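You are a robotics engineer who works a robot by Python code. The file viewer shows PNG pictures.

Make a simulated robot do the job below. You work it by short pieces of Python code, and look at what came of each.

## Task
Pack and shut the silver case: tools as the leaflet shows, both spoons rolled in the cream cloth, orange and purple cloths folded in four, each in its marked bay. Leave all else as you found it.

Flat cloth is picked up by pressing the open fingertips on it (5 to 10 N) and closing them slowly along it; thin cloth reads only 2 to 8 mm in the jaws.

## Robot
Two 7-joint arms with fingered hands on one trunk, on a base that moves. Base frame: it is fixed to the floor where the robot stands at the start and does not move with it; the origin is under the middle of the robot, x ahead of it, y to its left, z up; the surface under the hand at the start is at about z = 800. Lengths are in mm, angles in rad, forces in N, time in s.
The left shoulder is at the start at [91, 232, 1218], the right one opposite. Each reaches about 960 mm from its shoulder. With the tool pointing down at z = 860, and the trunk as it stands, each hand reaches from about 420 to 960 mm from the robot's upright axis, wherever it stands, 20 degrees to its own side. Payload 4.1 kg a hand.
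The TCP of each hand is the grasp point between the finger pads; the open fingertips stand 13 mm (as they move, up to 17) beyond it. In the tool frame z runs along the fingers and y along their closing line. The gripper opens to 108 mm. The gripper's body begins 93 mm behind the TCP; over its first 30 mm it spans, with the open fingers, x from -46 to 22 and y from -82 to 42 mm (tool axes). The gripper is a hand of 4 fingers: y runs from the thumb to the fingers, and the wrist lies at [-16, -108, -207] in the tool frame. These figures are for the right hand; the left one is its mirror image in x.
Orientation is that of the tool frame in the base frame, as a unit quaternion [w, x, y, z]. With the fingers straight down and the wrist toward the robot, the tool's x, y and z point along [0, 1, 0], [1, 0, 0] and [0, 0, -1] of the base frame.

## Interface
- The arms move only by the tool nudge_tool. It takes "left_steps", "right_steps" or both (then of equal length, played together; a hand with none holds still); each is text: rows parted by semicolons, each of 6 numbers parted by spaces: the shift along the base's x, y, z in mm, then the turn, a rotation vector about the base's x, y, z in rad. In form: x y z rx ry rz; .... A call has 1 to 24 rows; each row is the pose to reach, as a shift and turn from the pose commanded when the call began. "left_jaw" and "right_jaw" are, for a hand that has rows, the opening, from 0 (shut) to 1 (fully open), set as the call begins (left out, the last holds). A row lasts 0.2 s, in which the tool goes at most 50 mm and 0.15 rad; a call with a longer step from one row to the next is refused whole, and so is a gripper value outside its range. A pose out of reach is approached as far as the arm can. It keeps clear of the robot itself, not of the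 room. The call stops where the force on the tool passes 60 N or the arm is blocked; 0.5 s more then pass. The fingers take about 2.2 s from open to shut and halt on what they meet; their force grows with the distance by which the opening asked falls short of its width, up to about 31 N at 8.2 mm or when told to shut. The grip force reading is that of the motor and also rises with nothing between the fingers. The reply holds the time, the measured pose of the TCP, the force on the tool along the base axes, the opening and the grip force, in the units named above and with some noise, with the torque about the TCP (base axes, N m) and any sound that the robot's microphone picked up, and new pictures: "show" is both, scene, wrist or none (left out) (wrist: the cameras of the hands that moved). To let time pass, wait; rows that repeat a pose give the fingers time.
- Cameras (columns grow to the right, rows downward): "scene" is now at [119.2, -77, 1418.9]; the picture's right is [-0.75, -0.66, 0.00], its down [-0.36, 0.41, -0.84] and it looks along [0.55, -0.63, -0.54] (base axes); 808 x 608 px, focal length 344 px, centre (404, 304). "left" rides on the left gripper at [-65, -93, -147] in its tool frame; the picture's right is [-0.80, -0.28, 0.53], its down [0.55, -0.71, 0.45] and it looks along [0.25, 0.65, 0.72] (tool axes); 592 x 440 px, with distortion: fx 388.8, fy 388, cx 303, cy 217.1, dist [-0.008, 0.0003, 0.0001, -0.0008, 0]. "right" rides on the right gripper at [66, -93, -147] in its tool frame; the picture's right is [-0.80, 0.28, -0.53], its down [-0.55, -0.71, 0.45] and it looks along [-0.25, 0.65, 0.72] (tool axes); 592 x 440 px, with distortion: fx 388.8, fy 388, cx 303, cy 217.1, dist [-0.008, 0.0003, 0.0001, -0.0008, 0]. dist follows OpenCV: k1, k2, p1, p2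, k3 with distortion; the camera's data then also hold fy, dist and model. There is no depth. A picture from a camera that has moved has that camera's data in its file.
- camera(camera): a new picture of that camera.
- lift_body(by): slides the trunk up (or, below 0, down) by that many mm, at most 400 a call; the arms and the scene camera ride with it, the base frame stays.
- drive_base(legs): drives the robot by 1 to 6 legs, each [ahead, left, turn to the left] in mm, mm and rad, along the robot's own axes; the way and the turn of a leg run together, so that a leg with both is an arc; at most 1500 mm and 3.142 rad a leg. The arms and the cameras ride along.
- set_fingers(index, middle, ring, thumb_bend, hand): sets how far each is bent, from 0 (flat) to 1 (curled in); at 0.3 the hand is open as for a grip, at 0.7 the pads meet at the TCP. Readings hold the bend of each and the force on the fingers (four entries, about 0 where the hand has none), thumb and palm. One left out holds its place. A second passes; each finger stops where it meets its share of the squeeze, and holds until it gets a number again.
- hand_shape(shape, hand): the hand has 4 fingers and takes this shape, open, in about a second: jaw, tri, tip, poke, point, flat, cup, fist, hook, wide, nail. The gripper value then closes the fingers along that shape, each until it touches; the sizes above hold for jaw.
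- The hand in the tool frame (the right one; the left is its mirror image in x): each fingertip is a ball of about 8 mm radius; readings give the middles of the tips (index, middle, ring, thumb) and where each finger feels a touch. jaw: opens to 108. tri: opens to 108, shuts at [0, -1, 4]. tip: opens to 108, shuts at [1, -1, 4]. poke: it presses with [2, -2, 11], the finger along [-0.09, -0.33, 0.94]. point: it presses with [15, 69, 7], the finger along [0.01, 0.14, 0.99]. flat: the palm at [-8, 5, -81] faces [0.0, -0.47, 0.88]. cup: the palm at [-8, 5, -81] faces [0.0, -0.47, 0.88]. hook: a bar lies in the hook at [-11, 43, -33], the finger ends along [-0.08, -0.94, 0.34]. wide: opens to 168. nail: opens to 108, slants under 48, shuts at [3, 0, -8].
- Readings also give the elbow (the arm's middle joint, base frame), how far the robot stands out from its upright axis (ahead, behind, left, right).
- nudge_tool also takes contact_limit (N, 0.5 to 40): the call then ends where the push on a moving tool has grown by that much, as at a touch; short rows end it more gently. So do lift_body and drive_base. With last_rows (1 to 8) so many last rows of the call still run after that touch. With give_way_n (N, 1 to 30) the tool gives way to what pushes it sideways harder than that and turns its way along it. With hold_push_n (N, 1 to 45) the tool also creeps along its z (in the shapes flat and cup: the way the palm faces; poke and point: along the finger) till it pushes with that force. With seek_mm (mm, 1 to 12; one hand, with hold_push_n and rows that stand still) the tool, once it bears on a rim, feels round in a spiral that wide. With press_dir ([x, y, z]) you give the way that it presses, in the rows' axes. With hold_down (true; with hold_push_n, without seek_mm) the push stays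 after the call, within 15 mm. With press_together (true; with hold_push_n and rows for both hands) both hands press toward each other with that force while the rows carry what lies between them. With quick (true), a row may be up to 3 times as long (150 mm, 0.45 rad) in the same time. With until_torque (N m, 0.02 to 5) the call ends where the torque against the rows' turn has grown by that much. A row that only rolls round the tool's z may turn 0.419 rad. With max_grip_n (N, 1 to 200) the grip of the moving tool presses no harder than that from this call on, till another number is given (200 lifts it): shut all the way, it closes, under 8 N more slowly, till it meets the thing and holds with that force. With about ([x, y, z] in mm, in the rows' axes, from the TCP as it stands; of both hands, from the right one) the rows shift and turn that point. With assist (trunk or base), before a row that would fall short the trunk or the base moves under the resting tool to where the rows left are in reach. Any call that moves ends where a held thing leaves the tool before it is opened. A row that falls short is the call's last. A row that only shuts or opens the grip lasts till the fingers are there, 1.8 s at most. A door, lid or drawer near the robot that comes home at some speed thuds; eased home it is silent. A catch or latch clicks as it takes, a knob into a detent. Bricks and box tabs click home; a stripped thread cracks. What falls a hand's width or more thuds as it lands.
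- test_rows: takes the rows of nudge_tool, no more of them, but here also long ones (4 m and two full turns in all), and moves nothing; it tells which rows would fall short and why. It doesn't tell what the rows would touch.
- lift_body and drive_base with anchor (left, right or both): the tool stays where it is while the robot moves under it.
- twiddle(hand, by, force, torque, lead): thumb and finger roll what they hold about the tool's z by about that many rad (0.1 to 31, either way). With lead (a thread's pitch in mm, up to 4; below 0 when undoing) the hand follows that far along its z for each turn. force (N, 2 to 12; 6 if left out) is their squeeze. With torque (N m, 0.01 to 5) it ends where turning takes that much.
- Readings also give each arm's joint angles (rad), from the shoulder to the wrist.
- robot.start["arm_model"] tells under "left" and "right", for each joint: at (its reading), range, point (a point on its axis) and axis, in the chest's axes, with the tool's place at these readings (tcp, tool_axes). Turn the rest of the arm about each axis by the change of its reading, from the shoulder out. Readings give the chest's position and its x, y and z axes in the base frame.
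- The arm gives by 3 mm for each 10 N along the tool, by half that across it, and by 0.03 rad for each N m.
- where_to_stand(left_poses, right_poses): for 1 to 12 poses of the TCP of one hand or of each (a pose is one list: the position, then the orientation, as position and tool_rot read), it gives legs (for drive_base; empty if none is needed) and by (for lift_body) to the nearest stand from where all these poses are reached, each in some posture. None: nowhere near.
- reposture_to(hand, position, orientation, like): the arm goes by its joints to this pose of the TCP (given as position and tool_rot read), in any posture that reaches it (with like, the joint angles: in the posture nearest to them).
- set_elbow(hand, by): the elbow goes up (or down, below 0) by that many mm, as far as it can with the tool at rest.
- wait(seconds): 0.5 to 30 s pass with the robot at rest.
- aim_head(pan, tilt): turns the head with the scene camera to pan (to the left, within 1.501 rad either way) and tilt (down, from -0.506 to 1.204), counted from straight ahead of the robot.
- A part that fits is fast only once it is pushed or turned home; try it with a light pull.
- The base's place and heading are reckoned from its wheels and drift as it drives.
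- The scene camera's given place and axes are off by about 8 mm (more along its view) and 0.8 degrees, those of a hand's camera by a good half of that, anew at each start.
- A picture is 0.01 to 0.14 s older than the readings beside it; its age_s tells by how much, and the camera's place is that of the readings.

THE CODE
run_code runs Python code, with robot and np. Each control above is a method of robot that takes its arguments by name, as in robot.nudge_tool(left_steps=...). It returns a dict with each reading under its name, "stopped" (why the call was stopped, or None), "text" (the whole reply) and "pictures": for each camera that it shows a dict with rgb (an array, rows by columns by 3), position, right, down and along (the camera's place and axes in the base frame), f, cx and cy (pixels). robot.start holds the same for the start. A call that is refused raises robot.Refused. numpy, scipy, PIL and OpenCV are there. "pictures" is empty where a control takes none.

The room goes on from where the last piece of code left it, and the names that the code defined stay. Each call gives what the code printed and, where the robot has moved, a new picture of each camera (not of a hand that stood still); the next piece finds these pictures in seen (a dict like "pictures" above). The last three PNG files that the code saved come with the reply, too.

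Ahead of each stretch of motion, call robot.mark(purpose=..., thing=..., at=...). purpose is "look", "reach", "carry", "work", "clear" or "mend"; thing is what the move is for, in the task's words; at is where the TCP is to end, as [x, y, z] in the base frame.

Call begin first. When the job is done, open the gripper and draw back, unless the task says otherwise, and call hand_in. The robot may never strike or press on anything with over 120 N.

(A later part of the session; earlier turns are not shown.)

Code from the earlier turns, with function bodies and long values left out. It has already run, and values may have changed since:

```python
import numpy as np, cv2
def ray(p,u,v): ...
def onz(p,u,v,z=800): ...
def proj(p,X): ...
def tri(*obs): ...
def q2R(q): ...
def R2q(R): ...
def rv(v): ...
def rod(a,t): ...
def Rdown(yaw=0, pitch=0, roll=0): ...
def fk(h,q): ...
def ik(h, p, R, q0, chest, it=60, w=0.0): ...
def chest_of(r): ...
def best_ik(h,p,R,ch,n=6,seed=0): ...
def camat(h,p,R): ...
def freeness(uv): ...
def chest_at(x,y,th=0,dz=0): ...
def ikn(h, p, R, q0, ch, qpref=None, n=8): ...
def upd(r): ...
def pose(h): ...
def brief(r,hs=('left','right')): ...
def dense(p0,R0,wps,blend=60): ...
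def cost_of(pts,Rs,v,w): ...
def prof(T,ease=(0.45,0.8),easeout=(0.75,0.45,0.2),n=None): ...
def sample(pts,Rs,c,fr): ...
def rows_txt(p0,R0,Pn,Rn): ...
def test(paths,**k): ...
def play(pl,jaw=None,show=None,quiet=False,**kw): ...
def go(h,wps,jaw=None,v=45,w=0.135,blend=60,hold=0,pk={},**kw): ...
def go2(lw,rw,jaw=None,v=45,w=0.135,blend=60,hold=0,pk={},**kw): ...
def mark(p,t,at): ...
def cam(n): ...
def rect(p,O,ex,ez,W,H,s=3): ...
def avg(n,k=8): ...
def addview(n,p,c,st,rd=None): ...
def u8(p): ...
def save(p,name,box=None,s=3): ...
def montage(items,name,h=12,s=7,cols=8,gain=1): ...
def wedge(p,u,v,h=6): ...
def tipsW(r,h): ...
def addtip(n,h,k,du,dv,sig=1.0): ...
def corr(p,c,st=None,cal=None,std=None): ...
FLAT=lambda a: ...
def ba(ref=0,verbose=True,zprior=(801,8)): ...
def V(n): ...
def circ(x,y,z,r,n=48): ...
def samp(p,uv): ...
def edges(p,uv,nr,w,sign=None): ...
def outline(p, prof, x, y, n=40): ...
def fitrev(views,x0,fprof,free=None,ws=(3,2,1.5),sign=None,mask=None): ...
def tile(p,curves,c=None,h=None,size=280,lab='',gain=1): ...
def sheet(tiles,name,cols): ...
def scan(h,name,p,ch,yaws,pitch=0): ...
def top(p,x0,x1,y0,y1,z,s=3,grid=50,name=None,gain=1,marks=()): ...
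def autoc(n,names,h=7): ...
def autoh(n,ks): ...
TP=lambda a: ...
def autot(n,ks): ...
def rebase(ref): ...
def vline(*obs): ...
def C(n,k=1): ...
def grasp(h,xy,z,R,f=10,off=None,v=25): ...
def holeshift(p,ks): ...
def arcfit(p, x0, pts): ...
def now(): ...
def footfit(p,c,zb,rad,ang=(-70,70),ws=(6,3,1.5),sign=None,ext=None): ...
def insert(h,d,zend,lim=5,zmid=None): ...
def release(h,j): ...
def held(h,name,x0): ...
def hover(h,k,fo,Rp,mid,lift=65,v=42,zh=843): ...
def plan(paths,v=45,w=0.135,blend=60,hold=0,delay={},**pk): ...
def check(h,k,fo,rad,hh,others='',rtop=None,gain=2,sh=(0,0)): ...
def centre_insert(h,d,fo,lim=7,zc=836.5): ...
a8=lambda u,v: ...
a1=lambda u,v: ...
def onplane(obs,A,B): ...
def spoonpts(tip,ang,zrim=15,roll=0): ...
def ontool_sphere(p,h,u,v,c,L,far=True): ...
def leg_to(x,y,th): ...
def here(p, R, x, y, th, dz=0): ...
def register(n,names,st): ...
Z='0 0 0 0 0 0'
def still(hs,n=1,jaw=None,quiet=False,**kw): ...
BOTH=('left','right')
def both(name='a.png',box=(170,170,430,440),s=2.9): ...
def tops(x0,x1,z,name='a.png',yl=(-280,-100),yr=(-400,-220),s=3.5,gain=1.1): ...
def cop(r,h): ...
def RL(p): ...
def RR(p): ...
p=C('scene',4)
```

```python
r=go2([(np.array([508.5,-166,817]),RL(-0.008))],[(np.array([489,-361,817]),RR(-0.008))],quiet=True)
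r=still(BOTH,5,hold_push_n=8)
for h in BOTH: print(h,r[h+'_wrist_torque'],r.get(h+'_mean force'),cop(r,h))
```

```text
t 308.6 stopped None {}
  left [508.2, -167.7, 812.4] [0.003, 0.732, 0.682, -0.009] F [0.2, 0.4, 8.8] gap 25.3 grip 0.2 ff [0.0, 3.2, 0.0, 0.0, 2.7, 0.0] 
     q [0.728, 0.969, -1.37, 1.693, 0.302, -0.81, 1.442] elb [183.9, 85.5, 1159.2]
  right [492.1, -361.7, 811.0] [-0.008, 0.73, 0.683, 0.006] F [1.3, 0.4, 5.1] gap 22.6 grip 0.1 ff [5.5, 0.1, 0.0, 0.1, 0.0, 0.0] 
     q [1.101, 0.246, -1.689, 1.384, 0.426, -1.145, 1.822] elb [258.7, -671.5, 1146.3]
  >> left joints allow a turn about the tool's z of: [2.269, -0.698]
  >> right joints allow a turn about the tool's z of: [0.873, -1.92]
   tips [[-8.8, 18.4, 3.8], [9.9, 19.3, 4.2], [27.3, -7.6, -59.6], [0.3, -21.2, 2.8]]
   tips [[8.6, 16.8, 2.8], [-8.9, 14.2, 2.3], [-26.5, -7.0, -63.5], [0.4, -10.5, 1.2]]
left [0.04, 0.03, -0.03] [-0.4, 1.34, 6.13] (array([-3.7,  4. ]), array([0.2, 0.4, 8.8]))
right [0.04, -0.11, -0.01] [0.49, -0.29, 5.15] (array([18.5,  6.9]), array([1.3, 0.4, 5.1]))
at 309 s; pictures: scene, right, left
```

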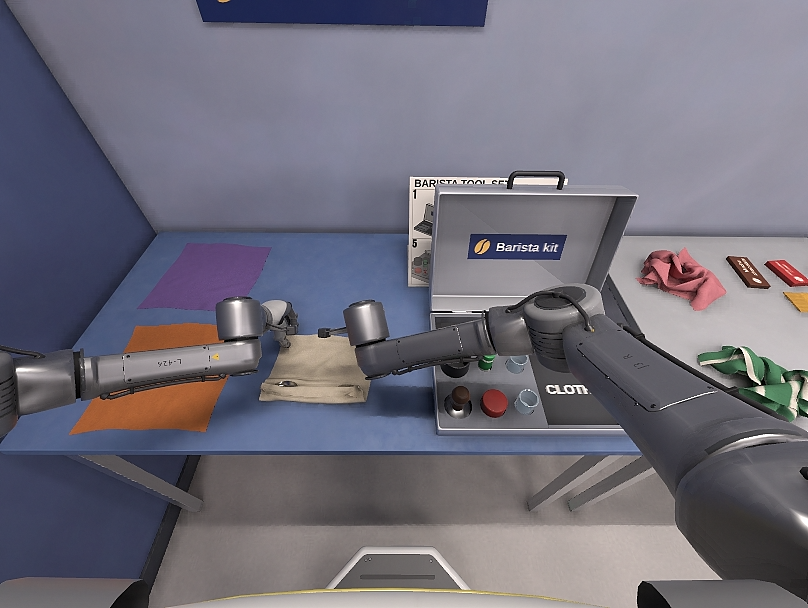

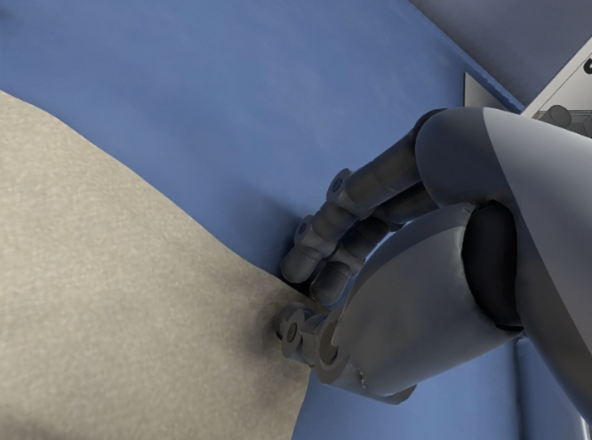

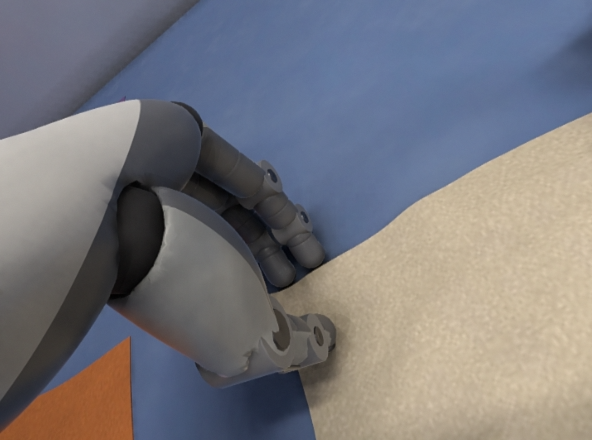

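```python
r=upd(robot.nudge_tool(left_steps='; '.join([Z]*3),right_steps='0 0 0 0 -0.02 0; 0 0 0 0 -0.03 0; 0 0 0 0 -0.03 0',left_jaw=0,right_jaw=0,hold_push_n=7))
brief(r)
for h in BOTH: print(r[h+'_fingertips'])
mark('work','cream cloth: wrap the long side over the spoons',(503,-166,828))
pl_,pr_=pose('left')[0],pose('right')[0]
r=go2([(pl_+[0,0,4],RL(0),2),(pl_+[-3,0,15],RL(0))],[(pr_+[0,0,4],RR(0),2),(pr_+[-3,0,16],RR(0))],jaw=(0,0),v=6)
for h in BOTH: print(r[h+'_fingertips'])
both('b.png')
```

```text
t 309.7 stopped None {}
  left [507.5, -168.9, 812.7] [0.004, 0.732, 0.681, -0.009] F [-2.1, -0.2, 8.2] gap 1.9 grip 0.1 ff [0.0, 0.0, 0.0, 0.0, 5.1, 0.1] 
     q [0.728, 0.969, -1.37, 1.693, 0.305, -0.81, 1.442] elb [183.9, 85.5, 1159.2]
  right [488.0, -362.1, 814.0] [-0.001, 0.729, 0.684, 0.017] F [-2.7, 0.0, 8.7] gap 0.0 grip 0.1 ff [0.0, 0.7, 0.0, 0.0, 3.3, 0.0] 
     q [1.093, 0.251, -1.693, 1.398, 0.387, -1.152, 1.841] elb [257.0, -673.4, 1138.5]
  >> left joints allow a turn about the tool's z of: [2.269, -0.698]
  >> right joints allow a turn about the tool's z of: [0.873, -2.094]
[[-8.7, 8.0, 4.5], [8.9, 6.3, 4.2], [27.3, -7.6, -59.6], [-0.4, -13.9, 4.3]]
[[9.0, 8.1, 5.5], [-9.4, 5.9, 3.7], [-26.3, -7.3, -59.9], [0.7, -10.1, 2.9]]
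t 311.5 stopped None {}
  left [504.4, -166.5, 825.0] [0.006, 0.731, 0.682, -0.005] F [0.2, 0.5, -0.9] gap 0.0 grip 31.1 ff [0.0, 0.1, 0.0, 0.1, 0.0, 0.1] 
     q [0.724, 0.995, -1.358, 1.742, 0.295, -0.836, 1.45] elb [179.6, 92.5, 1163.5]
  right [486.5, -362.4, 826.3] [-0.004, 0.731, 0.683, 0.007] F [-0.4, -0.5, -0.8] gap 0.0 grip 31.1 ff [0.0, 0.0, 0.1, 0.0, 0.0, 0.0] 
     q [1.11, 0.265, -1.674, 1.443, 0.421, -1.192, 1.826] elb [262.0, -677.6, 1148.5]
  >> left joints allow a turn about the tool's z of: [2.618, -0.698]
  >> right joints allow a turn about the tool's z of: [0.873, -2.094]
[[-9.5, 7.5, 4.9], [9.6, -3.9, 0.0], [27.0, -6.7, -65.4], [-1.8, -1.5, 2.7]]
[[9.7, 6.6, 4.7], [-10.0, -2.9, 0.8], [-27.0, -6.2, -63.5], [2.0, -1.5, 1.6]]
at 312 s; pictures: scene, right, left, b.png
```

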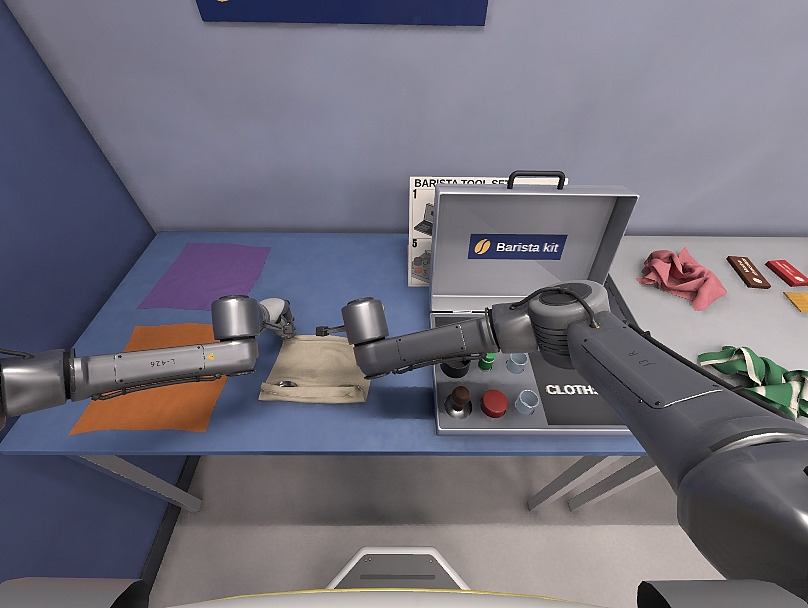

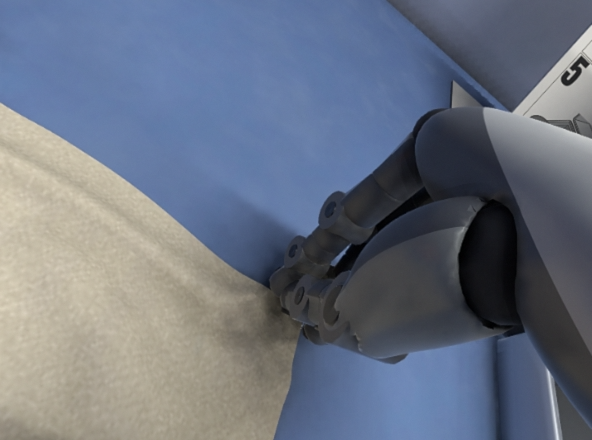

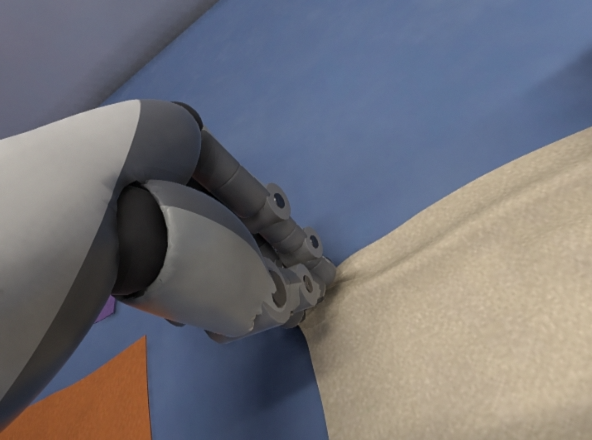

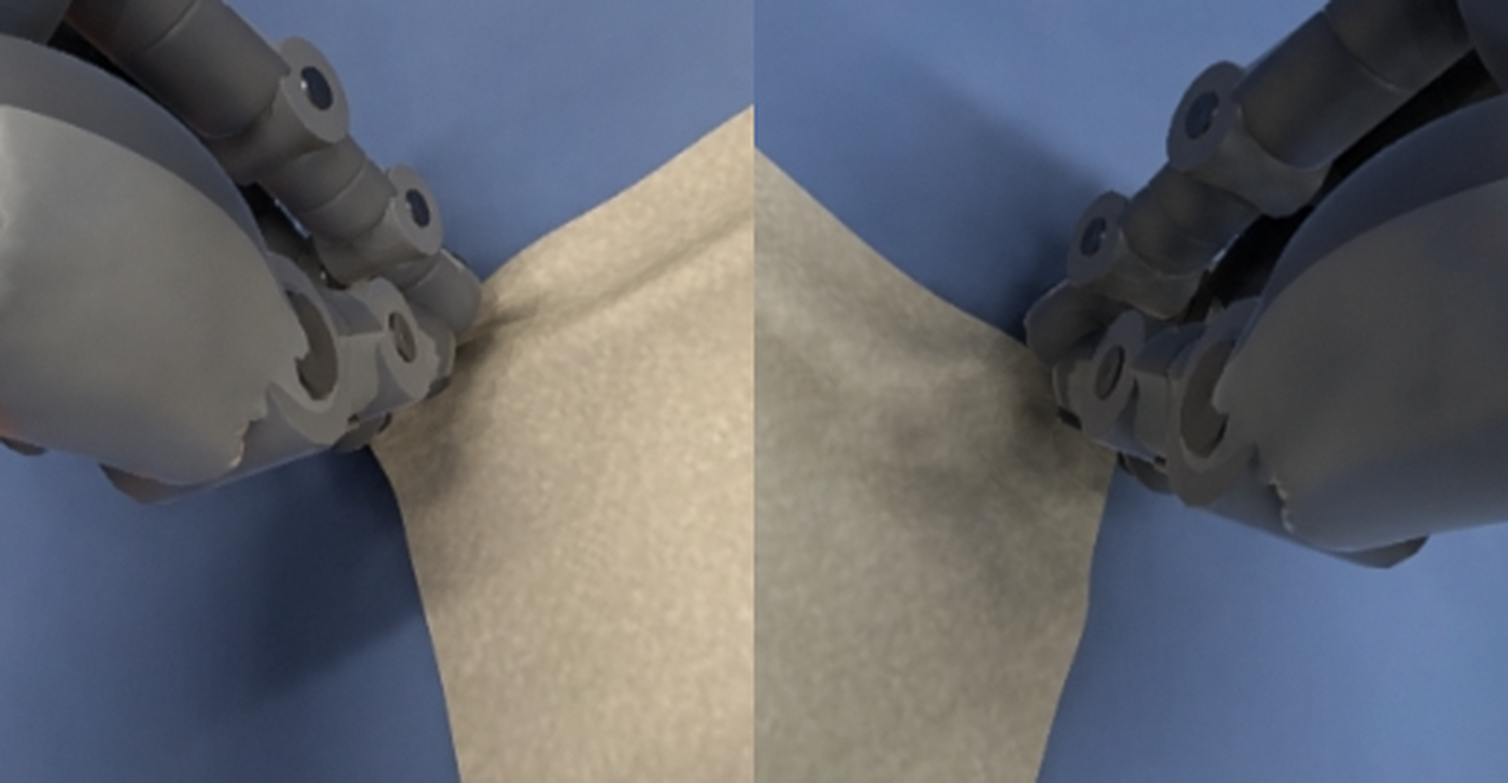

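```python
r=go2([(np.array([495,-165,852.]),RL(0))],[(np.array([477,-361,853.]),RR(0))],v=15)
for h in BOTH: print(r[h+'_fingertips'])
both('b.png')
```

```text
t 314.8 stopped None {}
  left [496.3, -164.6, 851.0] [0.006, 0.731, 0.682, -0.005] F [0.6, -0.4, 0.6] gap 0.0 grip 31.3 ff [0.1, 0.0, 0.1, 0.0, 0.0, 0.0] 
     q [0.737, 1.044, -1.346, 1.833, 0.319, -0.885, 1.449] elb [176.1, 103.6, 1179.9]
  right [477.4, -363.0, 852.0] [-0.006, 0.732, 0.681, 0.009] F [0.4, -0.4, -0.6] gap 0.0 grip 31.1 ff [0.0, 0.0, 0.0, 0.0, 0.1, 0.1] 
     q [1.136, 0.3, -1.656, 1.543, 0.443, -1.257, 1.843] elb [264.1, -687.7, 1160.6]
  >> left joints allow a turn about the tool's z of: [6.283, -0.698]
  >> right joints allow a turn about the tool's z of: [0.873, -2.269]
[[-15.9, 5.0, 4.7], [10.4, -11.9, -5.9], [27.0, -5.8, -70.5], [-5.1, 9.9, -2.7]]
[[12.4, 7.4, 6.5], [-10.1, -5.2, -2.1], [-26.6, -6.4, -67.6], [3.6, 5.2, 0.1]]
at 315 s; pictures: scene, right, left, b.png
```

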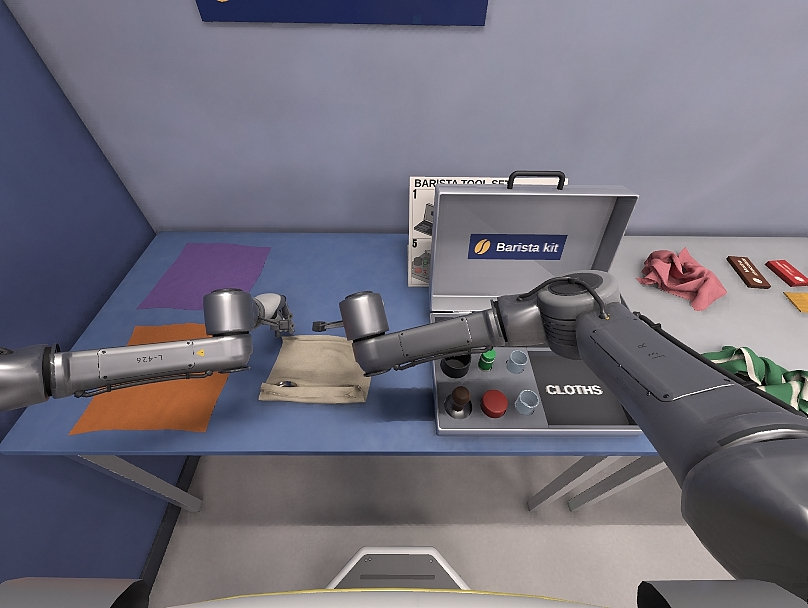

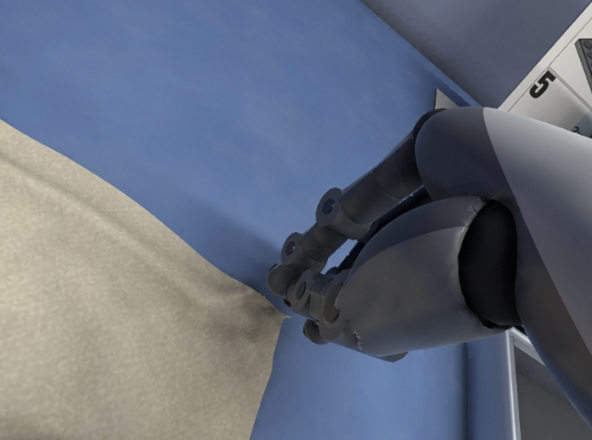

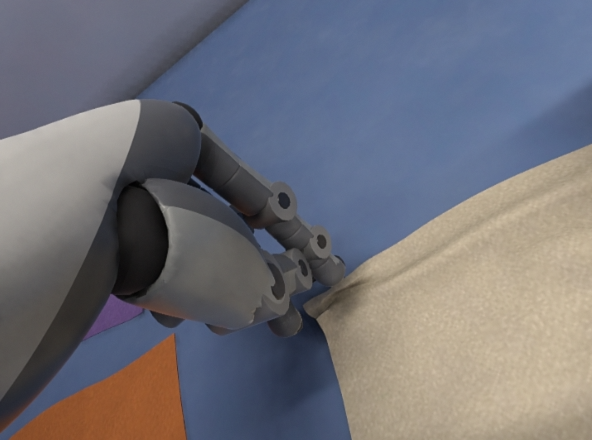

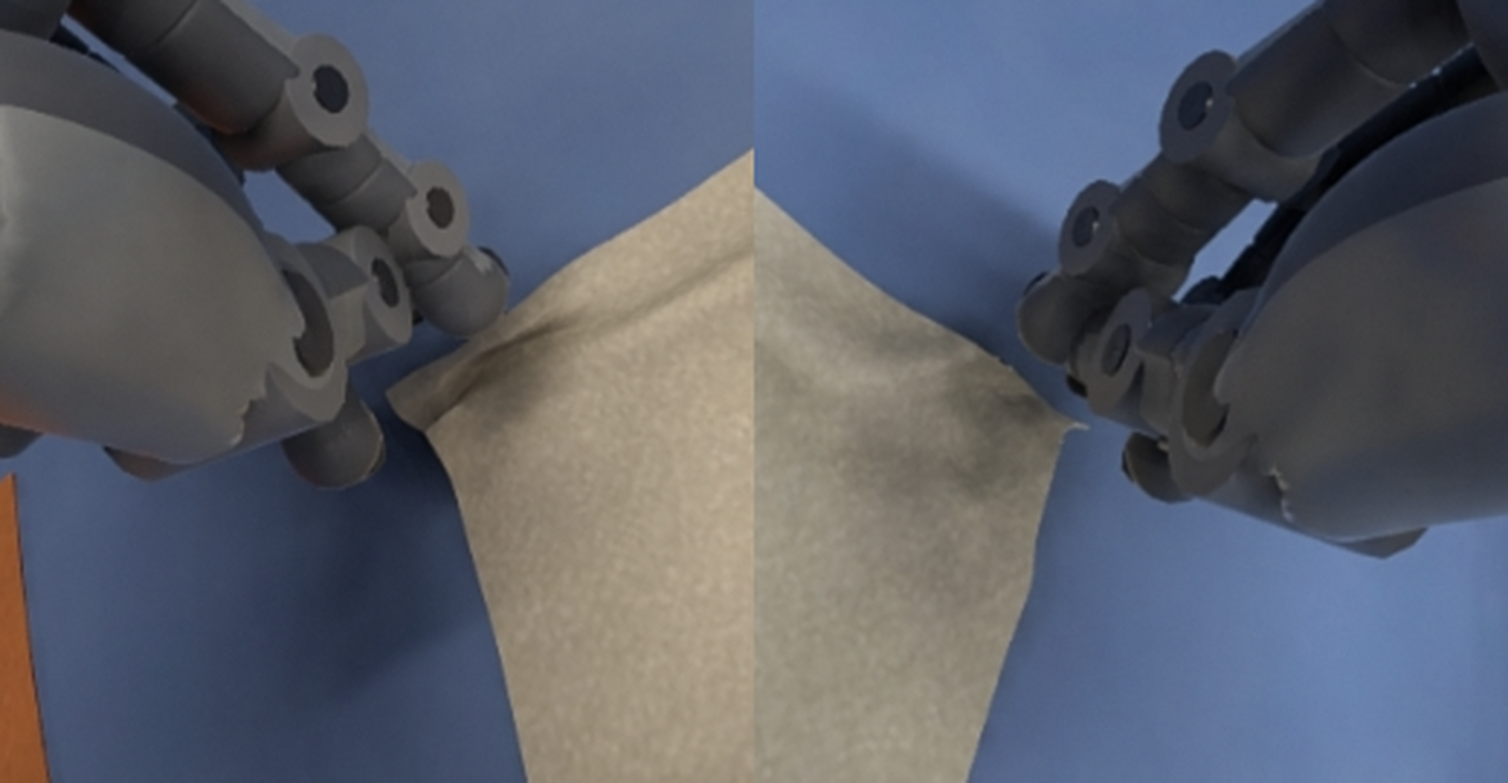

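```python
tops(440,560,803,'a.png',yl=(-250,-110),yr=(-410,-270),s=5)
p=C('scene',4)
top(p,280,580,-420,-80,803,3,grid=20,name='b.png')
```

```text
at 318 s; pictures: a.png, b.png
```

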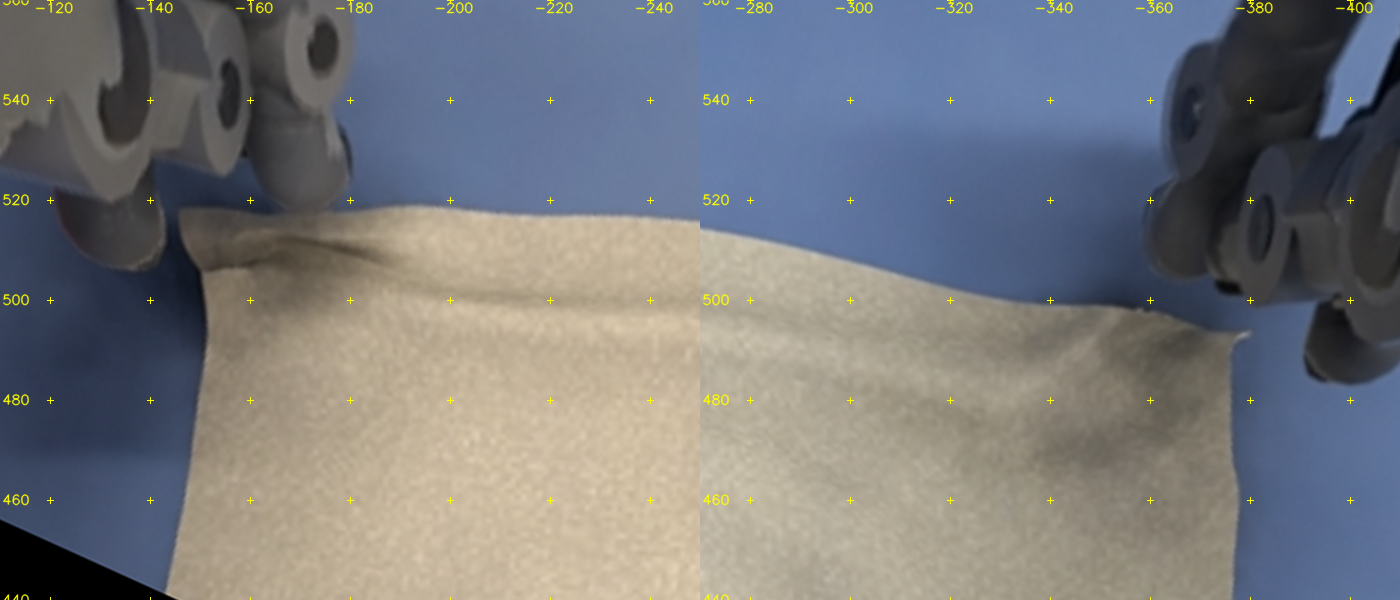

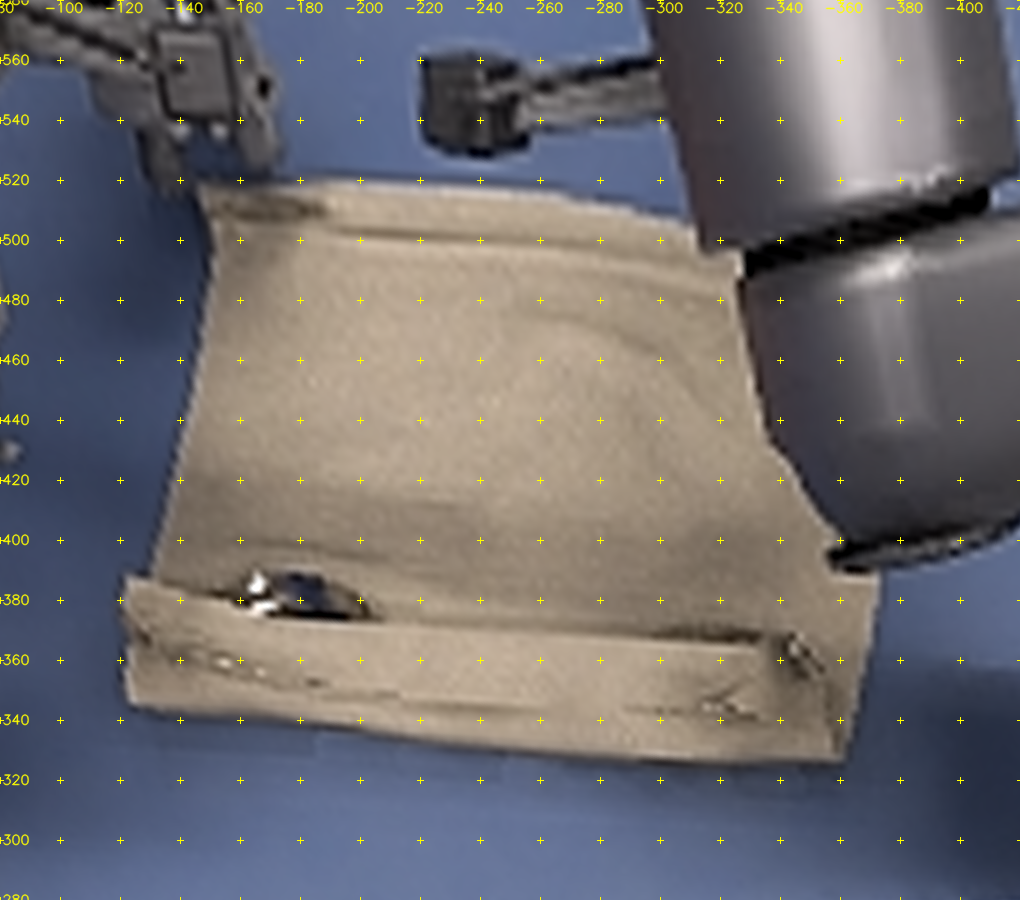

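```python
mark('mend','far edge of the cream cloth',(504,-167,813))
r=go2([(np.array([503.5,-167,838]),RL(0),6),(np.array([503.5,-167,817]),RL(0))],[(np.array([483,-358,838]),RR(0.003),6),(np.array([483,-358,817]),RR(0.003))],jaw=(0.23,0.23),v=10,quiet=True)
r=still(BOTH,4,hold_push_n=6)
for h in BOTH: print(h,r[h+'_wrist_torque'],r.get(h+'_mean force'),cop(r,h))
both('b.png')
```

```text
t 321.2 stopped None {}
  left [502.6, -167.6, 813.7] [0.008, 0.731, 0.683, -0.011] F [-0.7, 0.3, 5.3] gap 23.9 grip 0.1 ff [0.0, 0.9, 0.1, 0.1, 2.7, 0.0] 
     q [0.714, 0.977, -1.363, 1.71, 0.286, -0.81, 1.456] elb [180.0, 86.7, 1156.8]
  right [482.6, -355.4, 812.7] [-0.008, 0.733, 0.681, 0.008] F [-0.3, -0.3, 6.7] gap 24.7 grip 0.2 ff [0.0, 0.3, 0.0, 0.1, 2.7, 0.1] 
     q [1.086, 0.239, -1.674, 1.405, 0.407, -1.18, 1.829] elb [256.1, -666.3, 1135.4]
  >> left joints allow a turn about the tool's z of: [2.443, -0.698]
  >> right joints allow a turn about the tool's z of: [0.873, -2.094]
   tips [[-10.3, 20.4, 5.3], [10.6, 19.8, 4.2], [26.4, -8.3, -59.9], [1.5, -20.9, 2.8]]
   tips [[9.3, 19.3, 3.7], [-9.1, 20.3, 3.7], [-26.6, -8.1, -59.8], [-1.3, -19.5, 3.1]]
left [0.06, 0.09, 0.03] [0.06, 0.5, 2.91] (array([-15.4,  10.6]), array([-0.7,  0.3,  5.3]))
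right [0.02, 0.13, -0.02] [0.19, 0.35, 3.37] (array([-18.9,   3.5]), array([-0.3, -0.3,  6.7]))
at 321 s; pictures: scene, right, left, b.png
```

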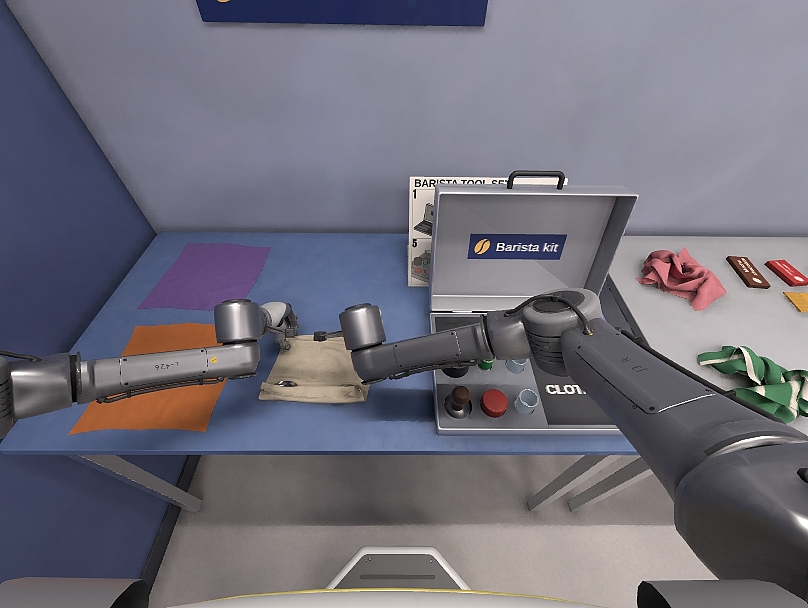

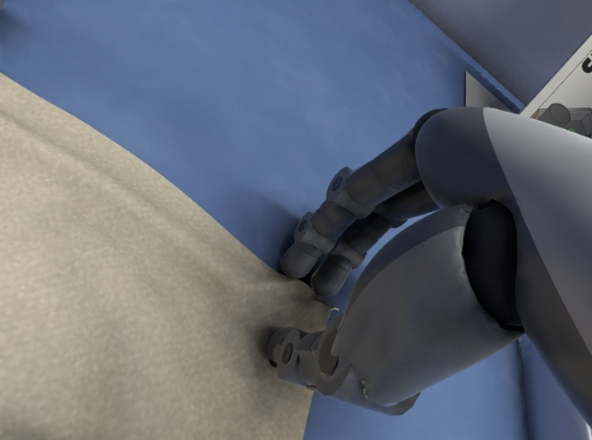

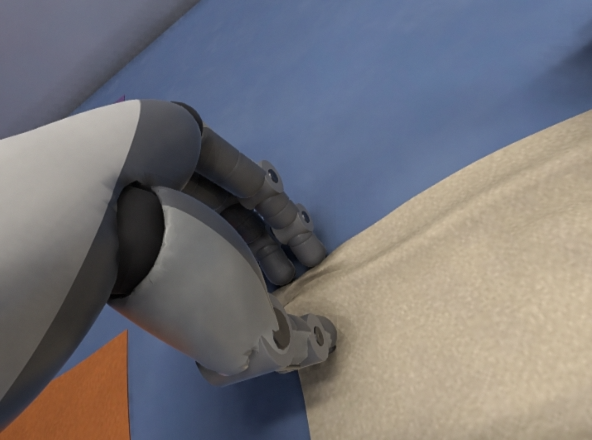

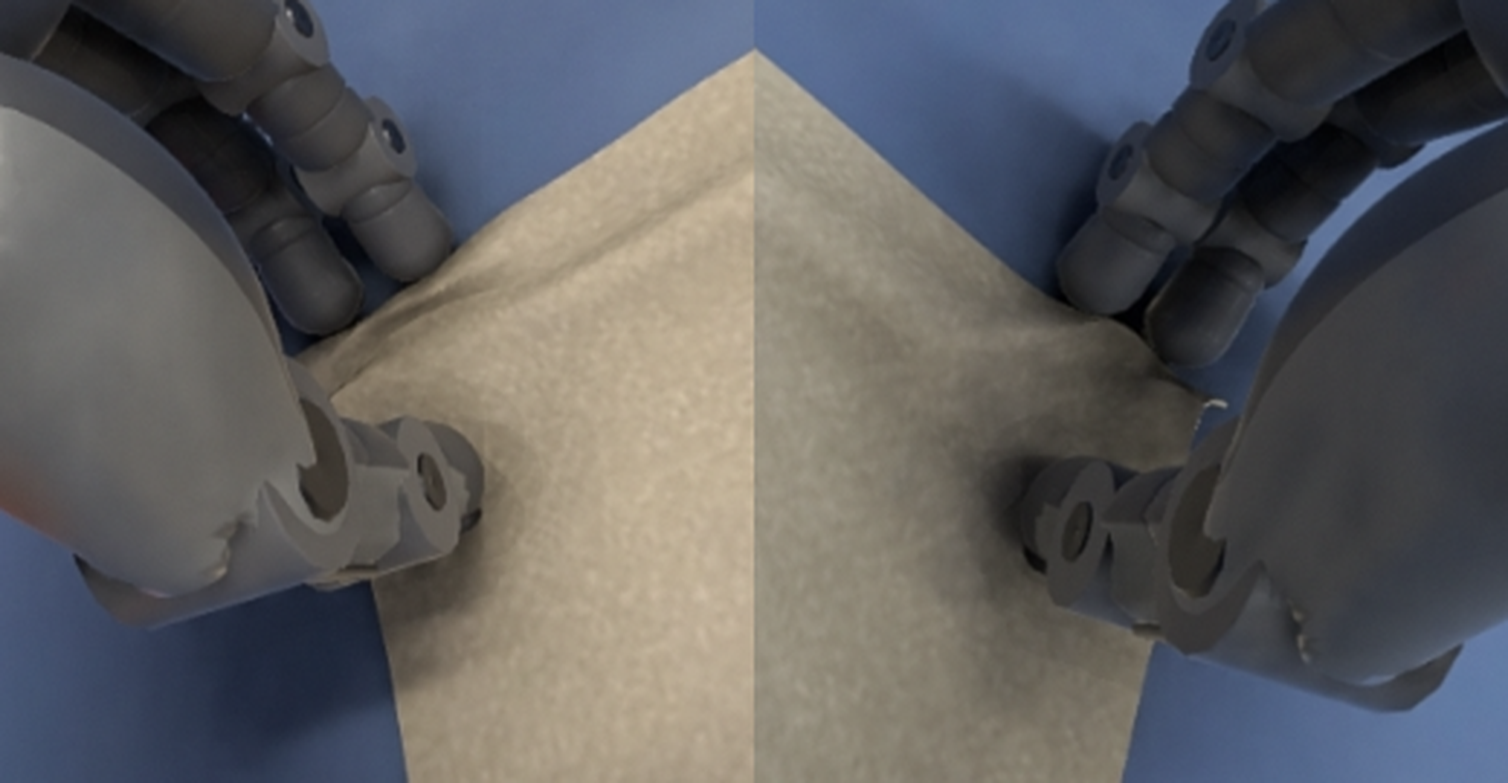

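```python
r=still(BOTH,4,jaw=0,hold_push_n=5)
if min(r['left_grip_force'],r['right_grip_force'])<15: r=still(BOTH,1,jaw=0,hold_push_n=4)
mark('work','cream cloth: wrap the long side over the spoons',(496,-166,845))
pl_,pr_=pose('left')[0],pose('right')[0]
r=go2([(pl_+[0,0,8],RL(0),4),(pl_+[-7,0,32],RL(0))],[(pr_+[0,0,8],RR(0),4),(pr_+[-7,0,32],RR(0))],v=12)
for h in BOTH: print(r[h+'_fingertips'])
both('b.png')
```

```text
t 322.5 stopped None {}
  left [502.3, -167.7, 813.9] [0.01, 0.731, 0.683, -0.011] F [-0.6, -1.3, 3.9] gap 0.0 grip 0.1 ff [0.1, 0.7, 0.0, 0.1, 1.8, 0.0] 
     q [0.71, 0.977, -1.361, 1.714, 0.281, -0.812, 1.459] elb [178.9, 87.7, 1156.8]
  right [482.1, -355.5, 813.9] [-0.008, 0.733, 0.681, 0.008] F [-0.5, -0.2, 7.0] gap 0.2 grip 0.0 ff [0.0, 0.2, 0.1, 0.1, 1.6, 0.0] 
     q [1.087, 0.241, -1.672, 1.408, 0.408, -1.182, 1.827] elb [258.8, -668.8, 1136.0]
  >> left joints allow a turn about the tool's z of: [2.443, -0.698]
  >> right joints allow a turn about the tool's z of: [0.873, -2.094]
   tips [[-9.9, 3.2, 4.4], [9.3, 3.8, 3.5], [26.4, -8.3, -59.9], [-0.9, -10.6, 4.9]]
   tips [[9.1, 5.4, 4.7], [-9.1, 4.8, 5.2], [-26.6, -8.1, -59.8], [1.7, -7.7, 5.3]]
t 323.3 stopped None {}
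  left [502.4, -167.1, 813.2] [0.009, 0.731, 0.683, -0.011] F [0.2, -0.6, 1.2] gap 0.0 grip 31.1 ff [0.0, 0.0, 0.0, 0.0, 0.0, 0.0] 
     q [0.71, 0.979, -1.361, 1.712, 0.283, -0.81, 1.457] elb [178.6, 87.0, 1157.7]
  right [481.5, -354.9, 815.4] [-0.007, 0.732, 0.681, 0.009] F [-0.2, 0.5, 5.1] gap 0.2 grip 30.9 ff [0.0, 0.1, 0.0, 0.2, 0.0, 0.0] 
     q [1.087, 0.241, -1.672, 1.41, 0.405, -1.185, 1.831] elb [258.8, -668.8, 1136.0]
  >> left joints allow a turn about the tool's z of: [2.443, -0.698]
  >> right joints allow a turn about the tool's z of: [0.873, -2.094]
   tips [[-11.0, 0.9, 4.9], [11.7, -15.0, -5.1], [26.5, -8.5, -64.4], [-3.4, 1.0, 1.1]]
   tips [[10.1, 7.6, 6.3], [-11.2, -16.1, -6.0], [-26.4, -7.4, -63.5], [3.0, 4.1, 2.4]]
t 325.1 stopped None {}
  left [496.0, -167.5, 843.5] [0.006, 0.731, 0.682, -0.008] F [-0.3, 0.1, -0.2] gap 0.0 grip 31.1 ff [0.0, 0.1, 0.0, 0.0, 0.0, 0.0] 
     q [0.731, 1.03, -1.349, 1.817, 0.316, -0.878, 1.45] elb [178.6, 101.2, 1175.9]
  right [475.1, -356.0, 844.6] [-0.007, 0.733, 0.68, 0.007] F [1.0, -0.2, 0.1] gap 0.2 grip 31.4 ff [0.0, 0.0, 0.0, 0.0, 0.0, 0.0] 
     q [1.108, 0.279, -1.637, 1.52, 0.422, -1.264, 1.824] elb [262.0, -681.9, 1148.3]
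  >> left joints allow a turn about the tool's z of: [6.283, -0.698]
  >> right joints allow a turn about the tool's z of: [0.873, -2.269]
[[-9.9, 4.1, 5.4], [9.8, -4.1, -0.3], [26.3, -7.1, -63.1], [-1.5, -2.5, 1.7]]
[[12.0, 5.6, 5.0], [-10.4, -8.4, -2.5], [-26.6, -7.3, -65.3], [2.7, 4.1, 0.2]]
at 325 s; pictures: scene, right, left, b.png
```

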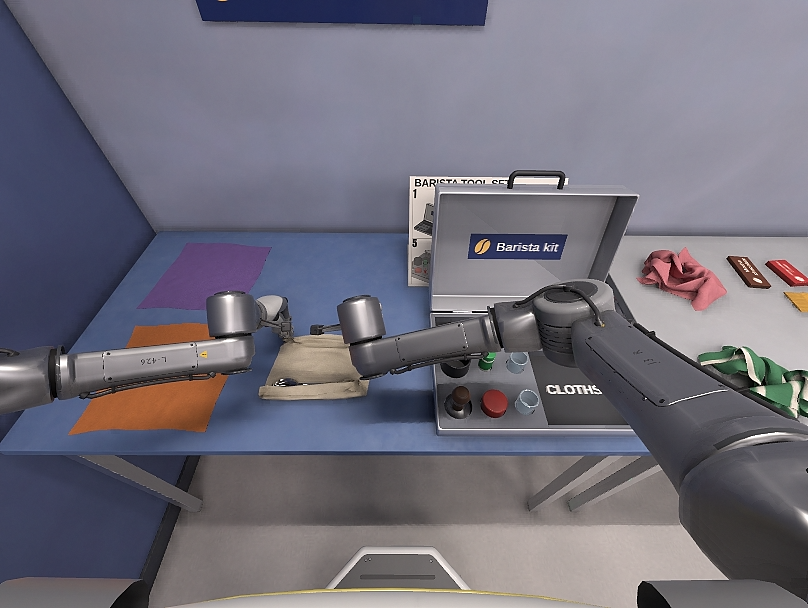

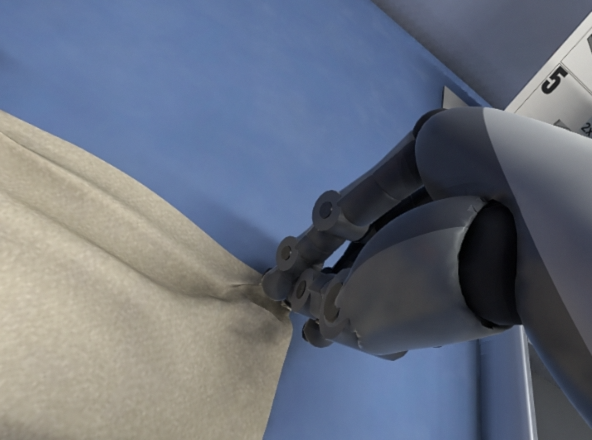

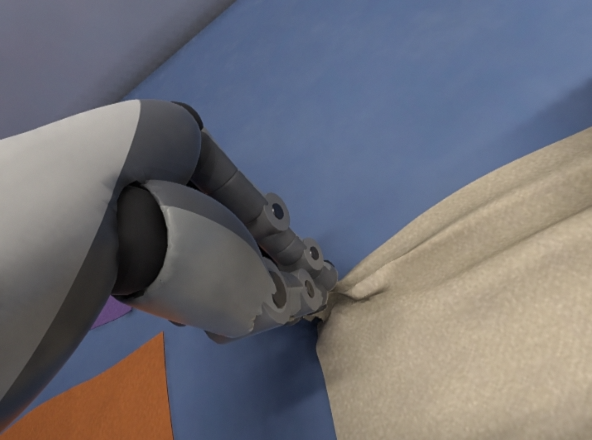

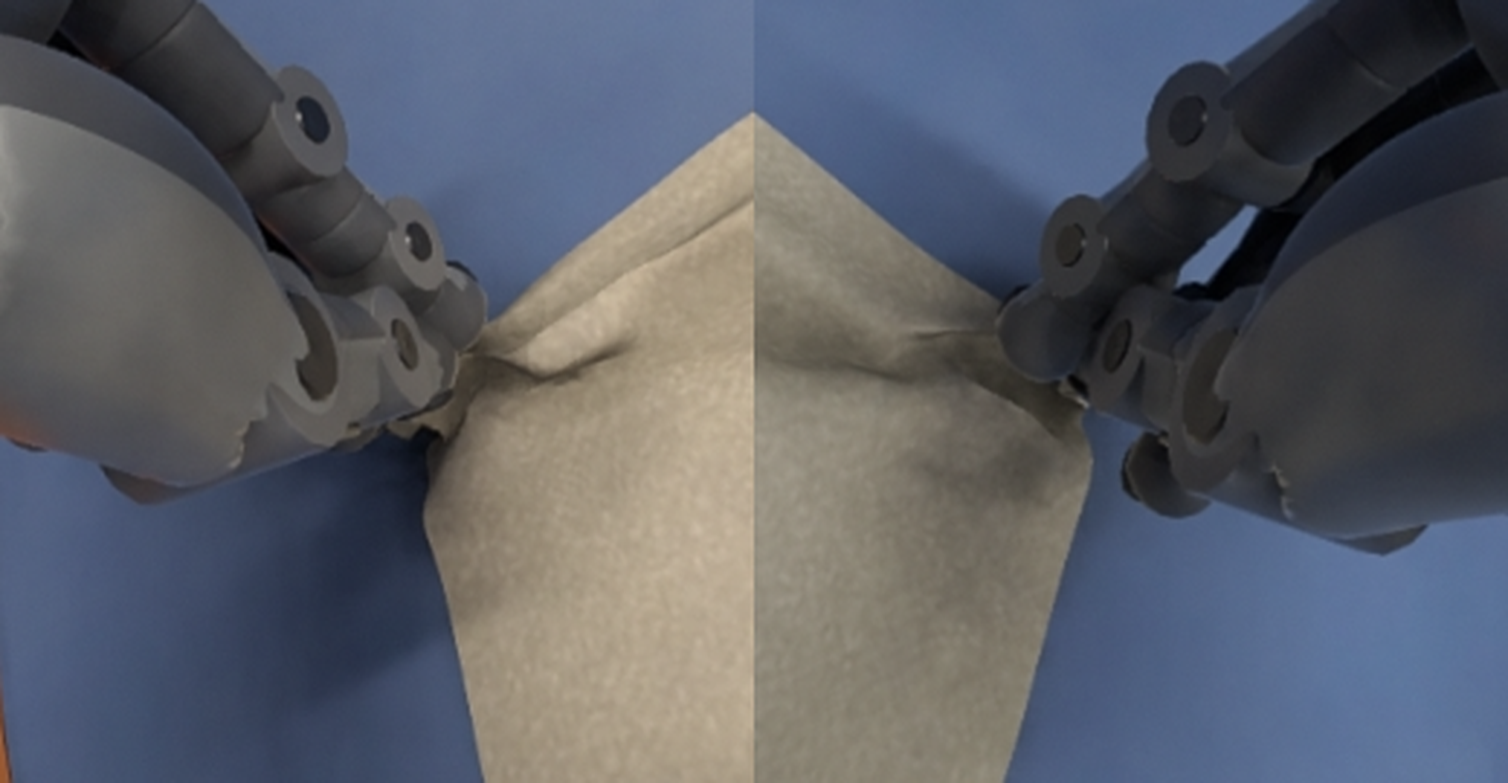

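```python
tops(440,560,803,'a.png',yl=(-250,-110),yr=(-410,-270),s=5)
p=C('scene',4)
top(p,280,580,-420,-80,803,3,grid=20,name='b.png')
```

```text
at 328 s; pictures: a.png, b.png
```

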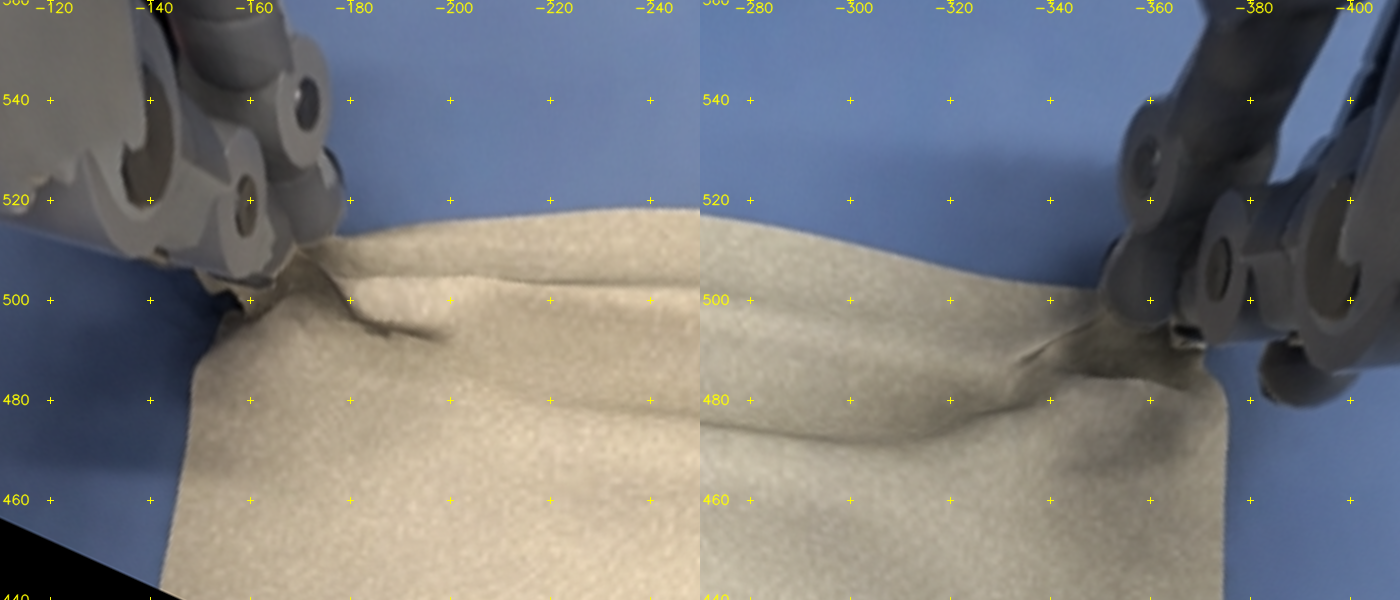

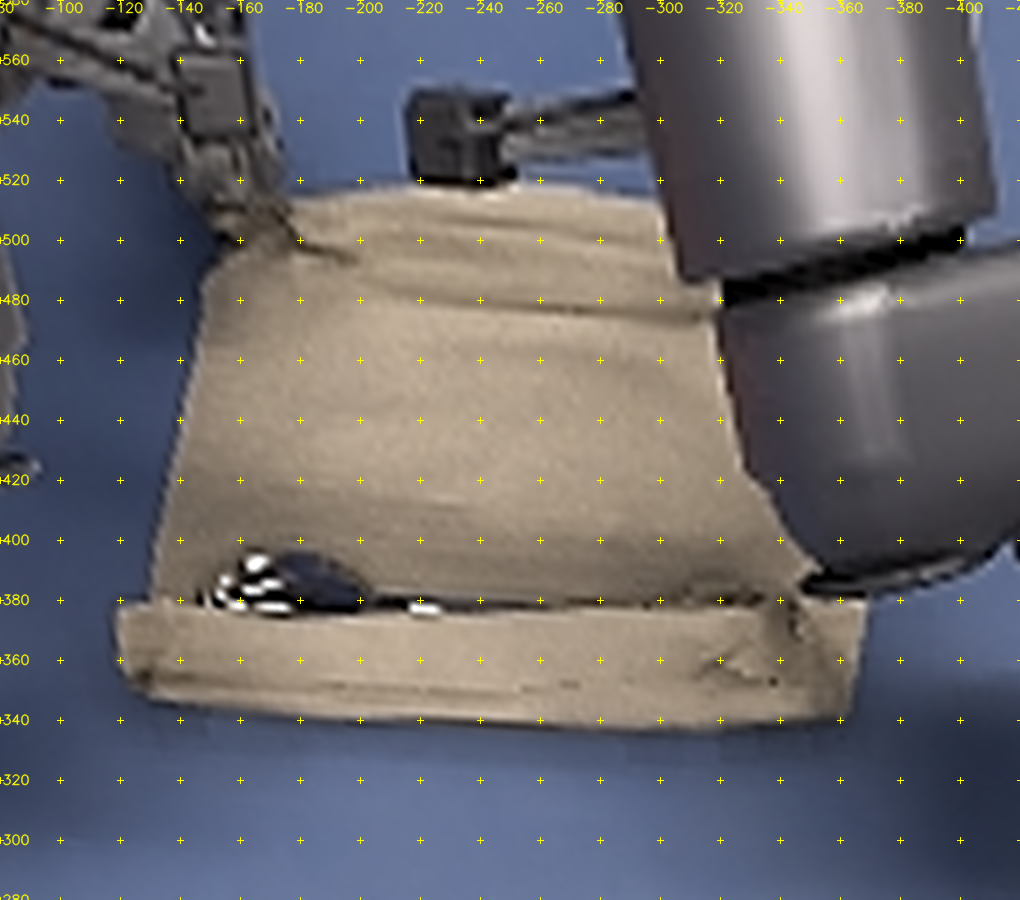

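```python
mark('mend','far edge of the cream cloth',(495,-172,813))
for h in BOTH: r=upd(robot.hand_shape(shape='tip',hand=h))
for h in BOTH: print(r[h+'_fingertips'],r[h+'_finger_gap'])
def RL(p,ro=-0.05): return Rdown(-0.07,p,ro)
def RR(p,ro=0.05): return Rdown(-0.07,p,ro)
r=go2([(np.array([494,-171,830]),RL(0))],[(np.array([481,-352,830]),RR(0))],jaw=(0.28,0.28),v=4)
for h in BOTH: print(r[h+'_fingertips'],r[h+'_finger_gap'])
tops(440,560,803,'a.png',yl=(-250,-110),yr=(-410,-270),s=5)
both('b.png')
```

```text
[[0.1, 60.6, 3.8], [10.1, -4.8, -50.6], [27.7, -8.1, -60.0], [6.9, -61.7, 2.2]] 101.1
[[1.8, 59.0, 4.0], [-9.6, -4.8, -48.9], [-27.0, -8.3, -59.8], [-6.5, -53.5, 4.2]] 100.7
t 332.1 stopped None {}
  left [494.0, -170.1, 831.0] [0.018, 0.731, 0.682, -0.017] F [-0.1, -0.3, 0.1] gap 31.1 grip 0.2 ff [0.0, 0.0, 0.0, 0.1, 0.1, 0.0] 
     q [0.7, 1.012, -1.337, 1.785, 0.288, -0.834, 1.464] elb [169.3, 101.1, 1161.5]
  right [480.9, -353.3, 830.2] [-0.018, 0.729, 0.684, 0.015] F [0.4, 0.6, 0.3] gap 28.0 grip 0.0 ff [0.1, 0.0, 0.1, 0.0, 0.0, 0.0] 
     q [1.094, 0.265, -1.649, 1.461, 0.41, -1.19, 1.826] elb [258.8, -676.5, 1142.7]
  >> left joints allow a turn about the tool's z of: [6.283, -0.698]
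  >> right joints allow a turn about the tool's z of: [0.873, -2.094]
[[-0.3, 20.5, 3.8], [10.1, -4.9, -49.6], [27.6, -7.0, -58.2], [2.2, -24.0, 3.0]] 31.1
[[0.5, 17.4, 2.1], [-8.9, -4.2, -51.1], [-27.2, -6.9, -60.5], [-0.5, -20.0, 2.6]] 28.0
at 332 s; pictures: scene, right, left, a.png, b.png
```

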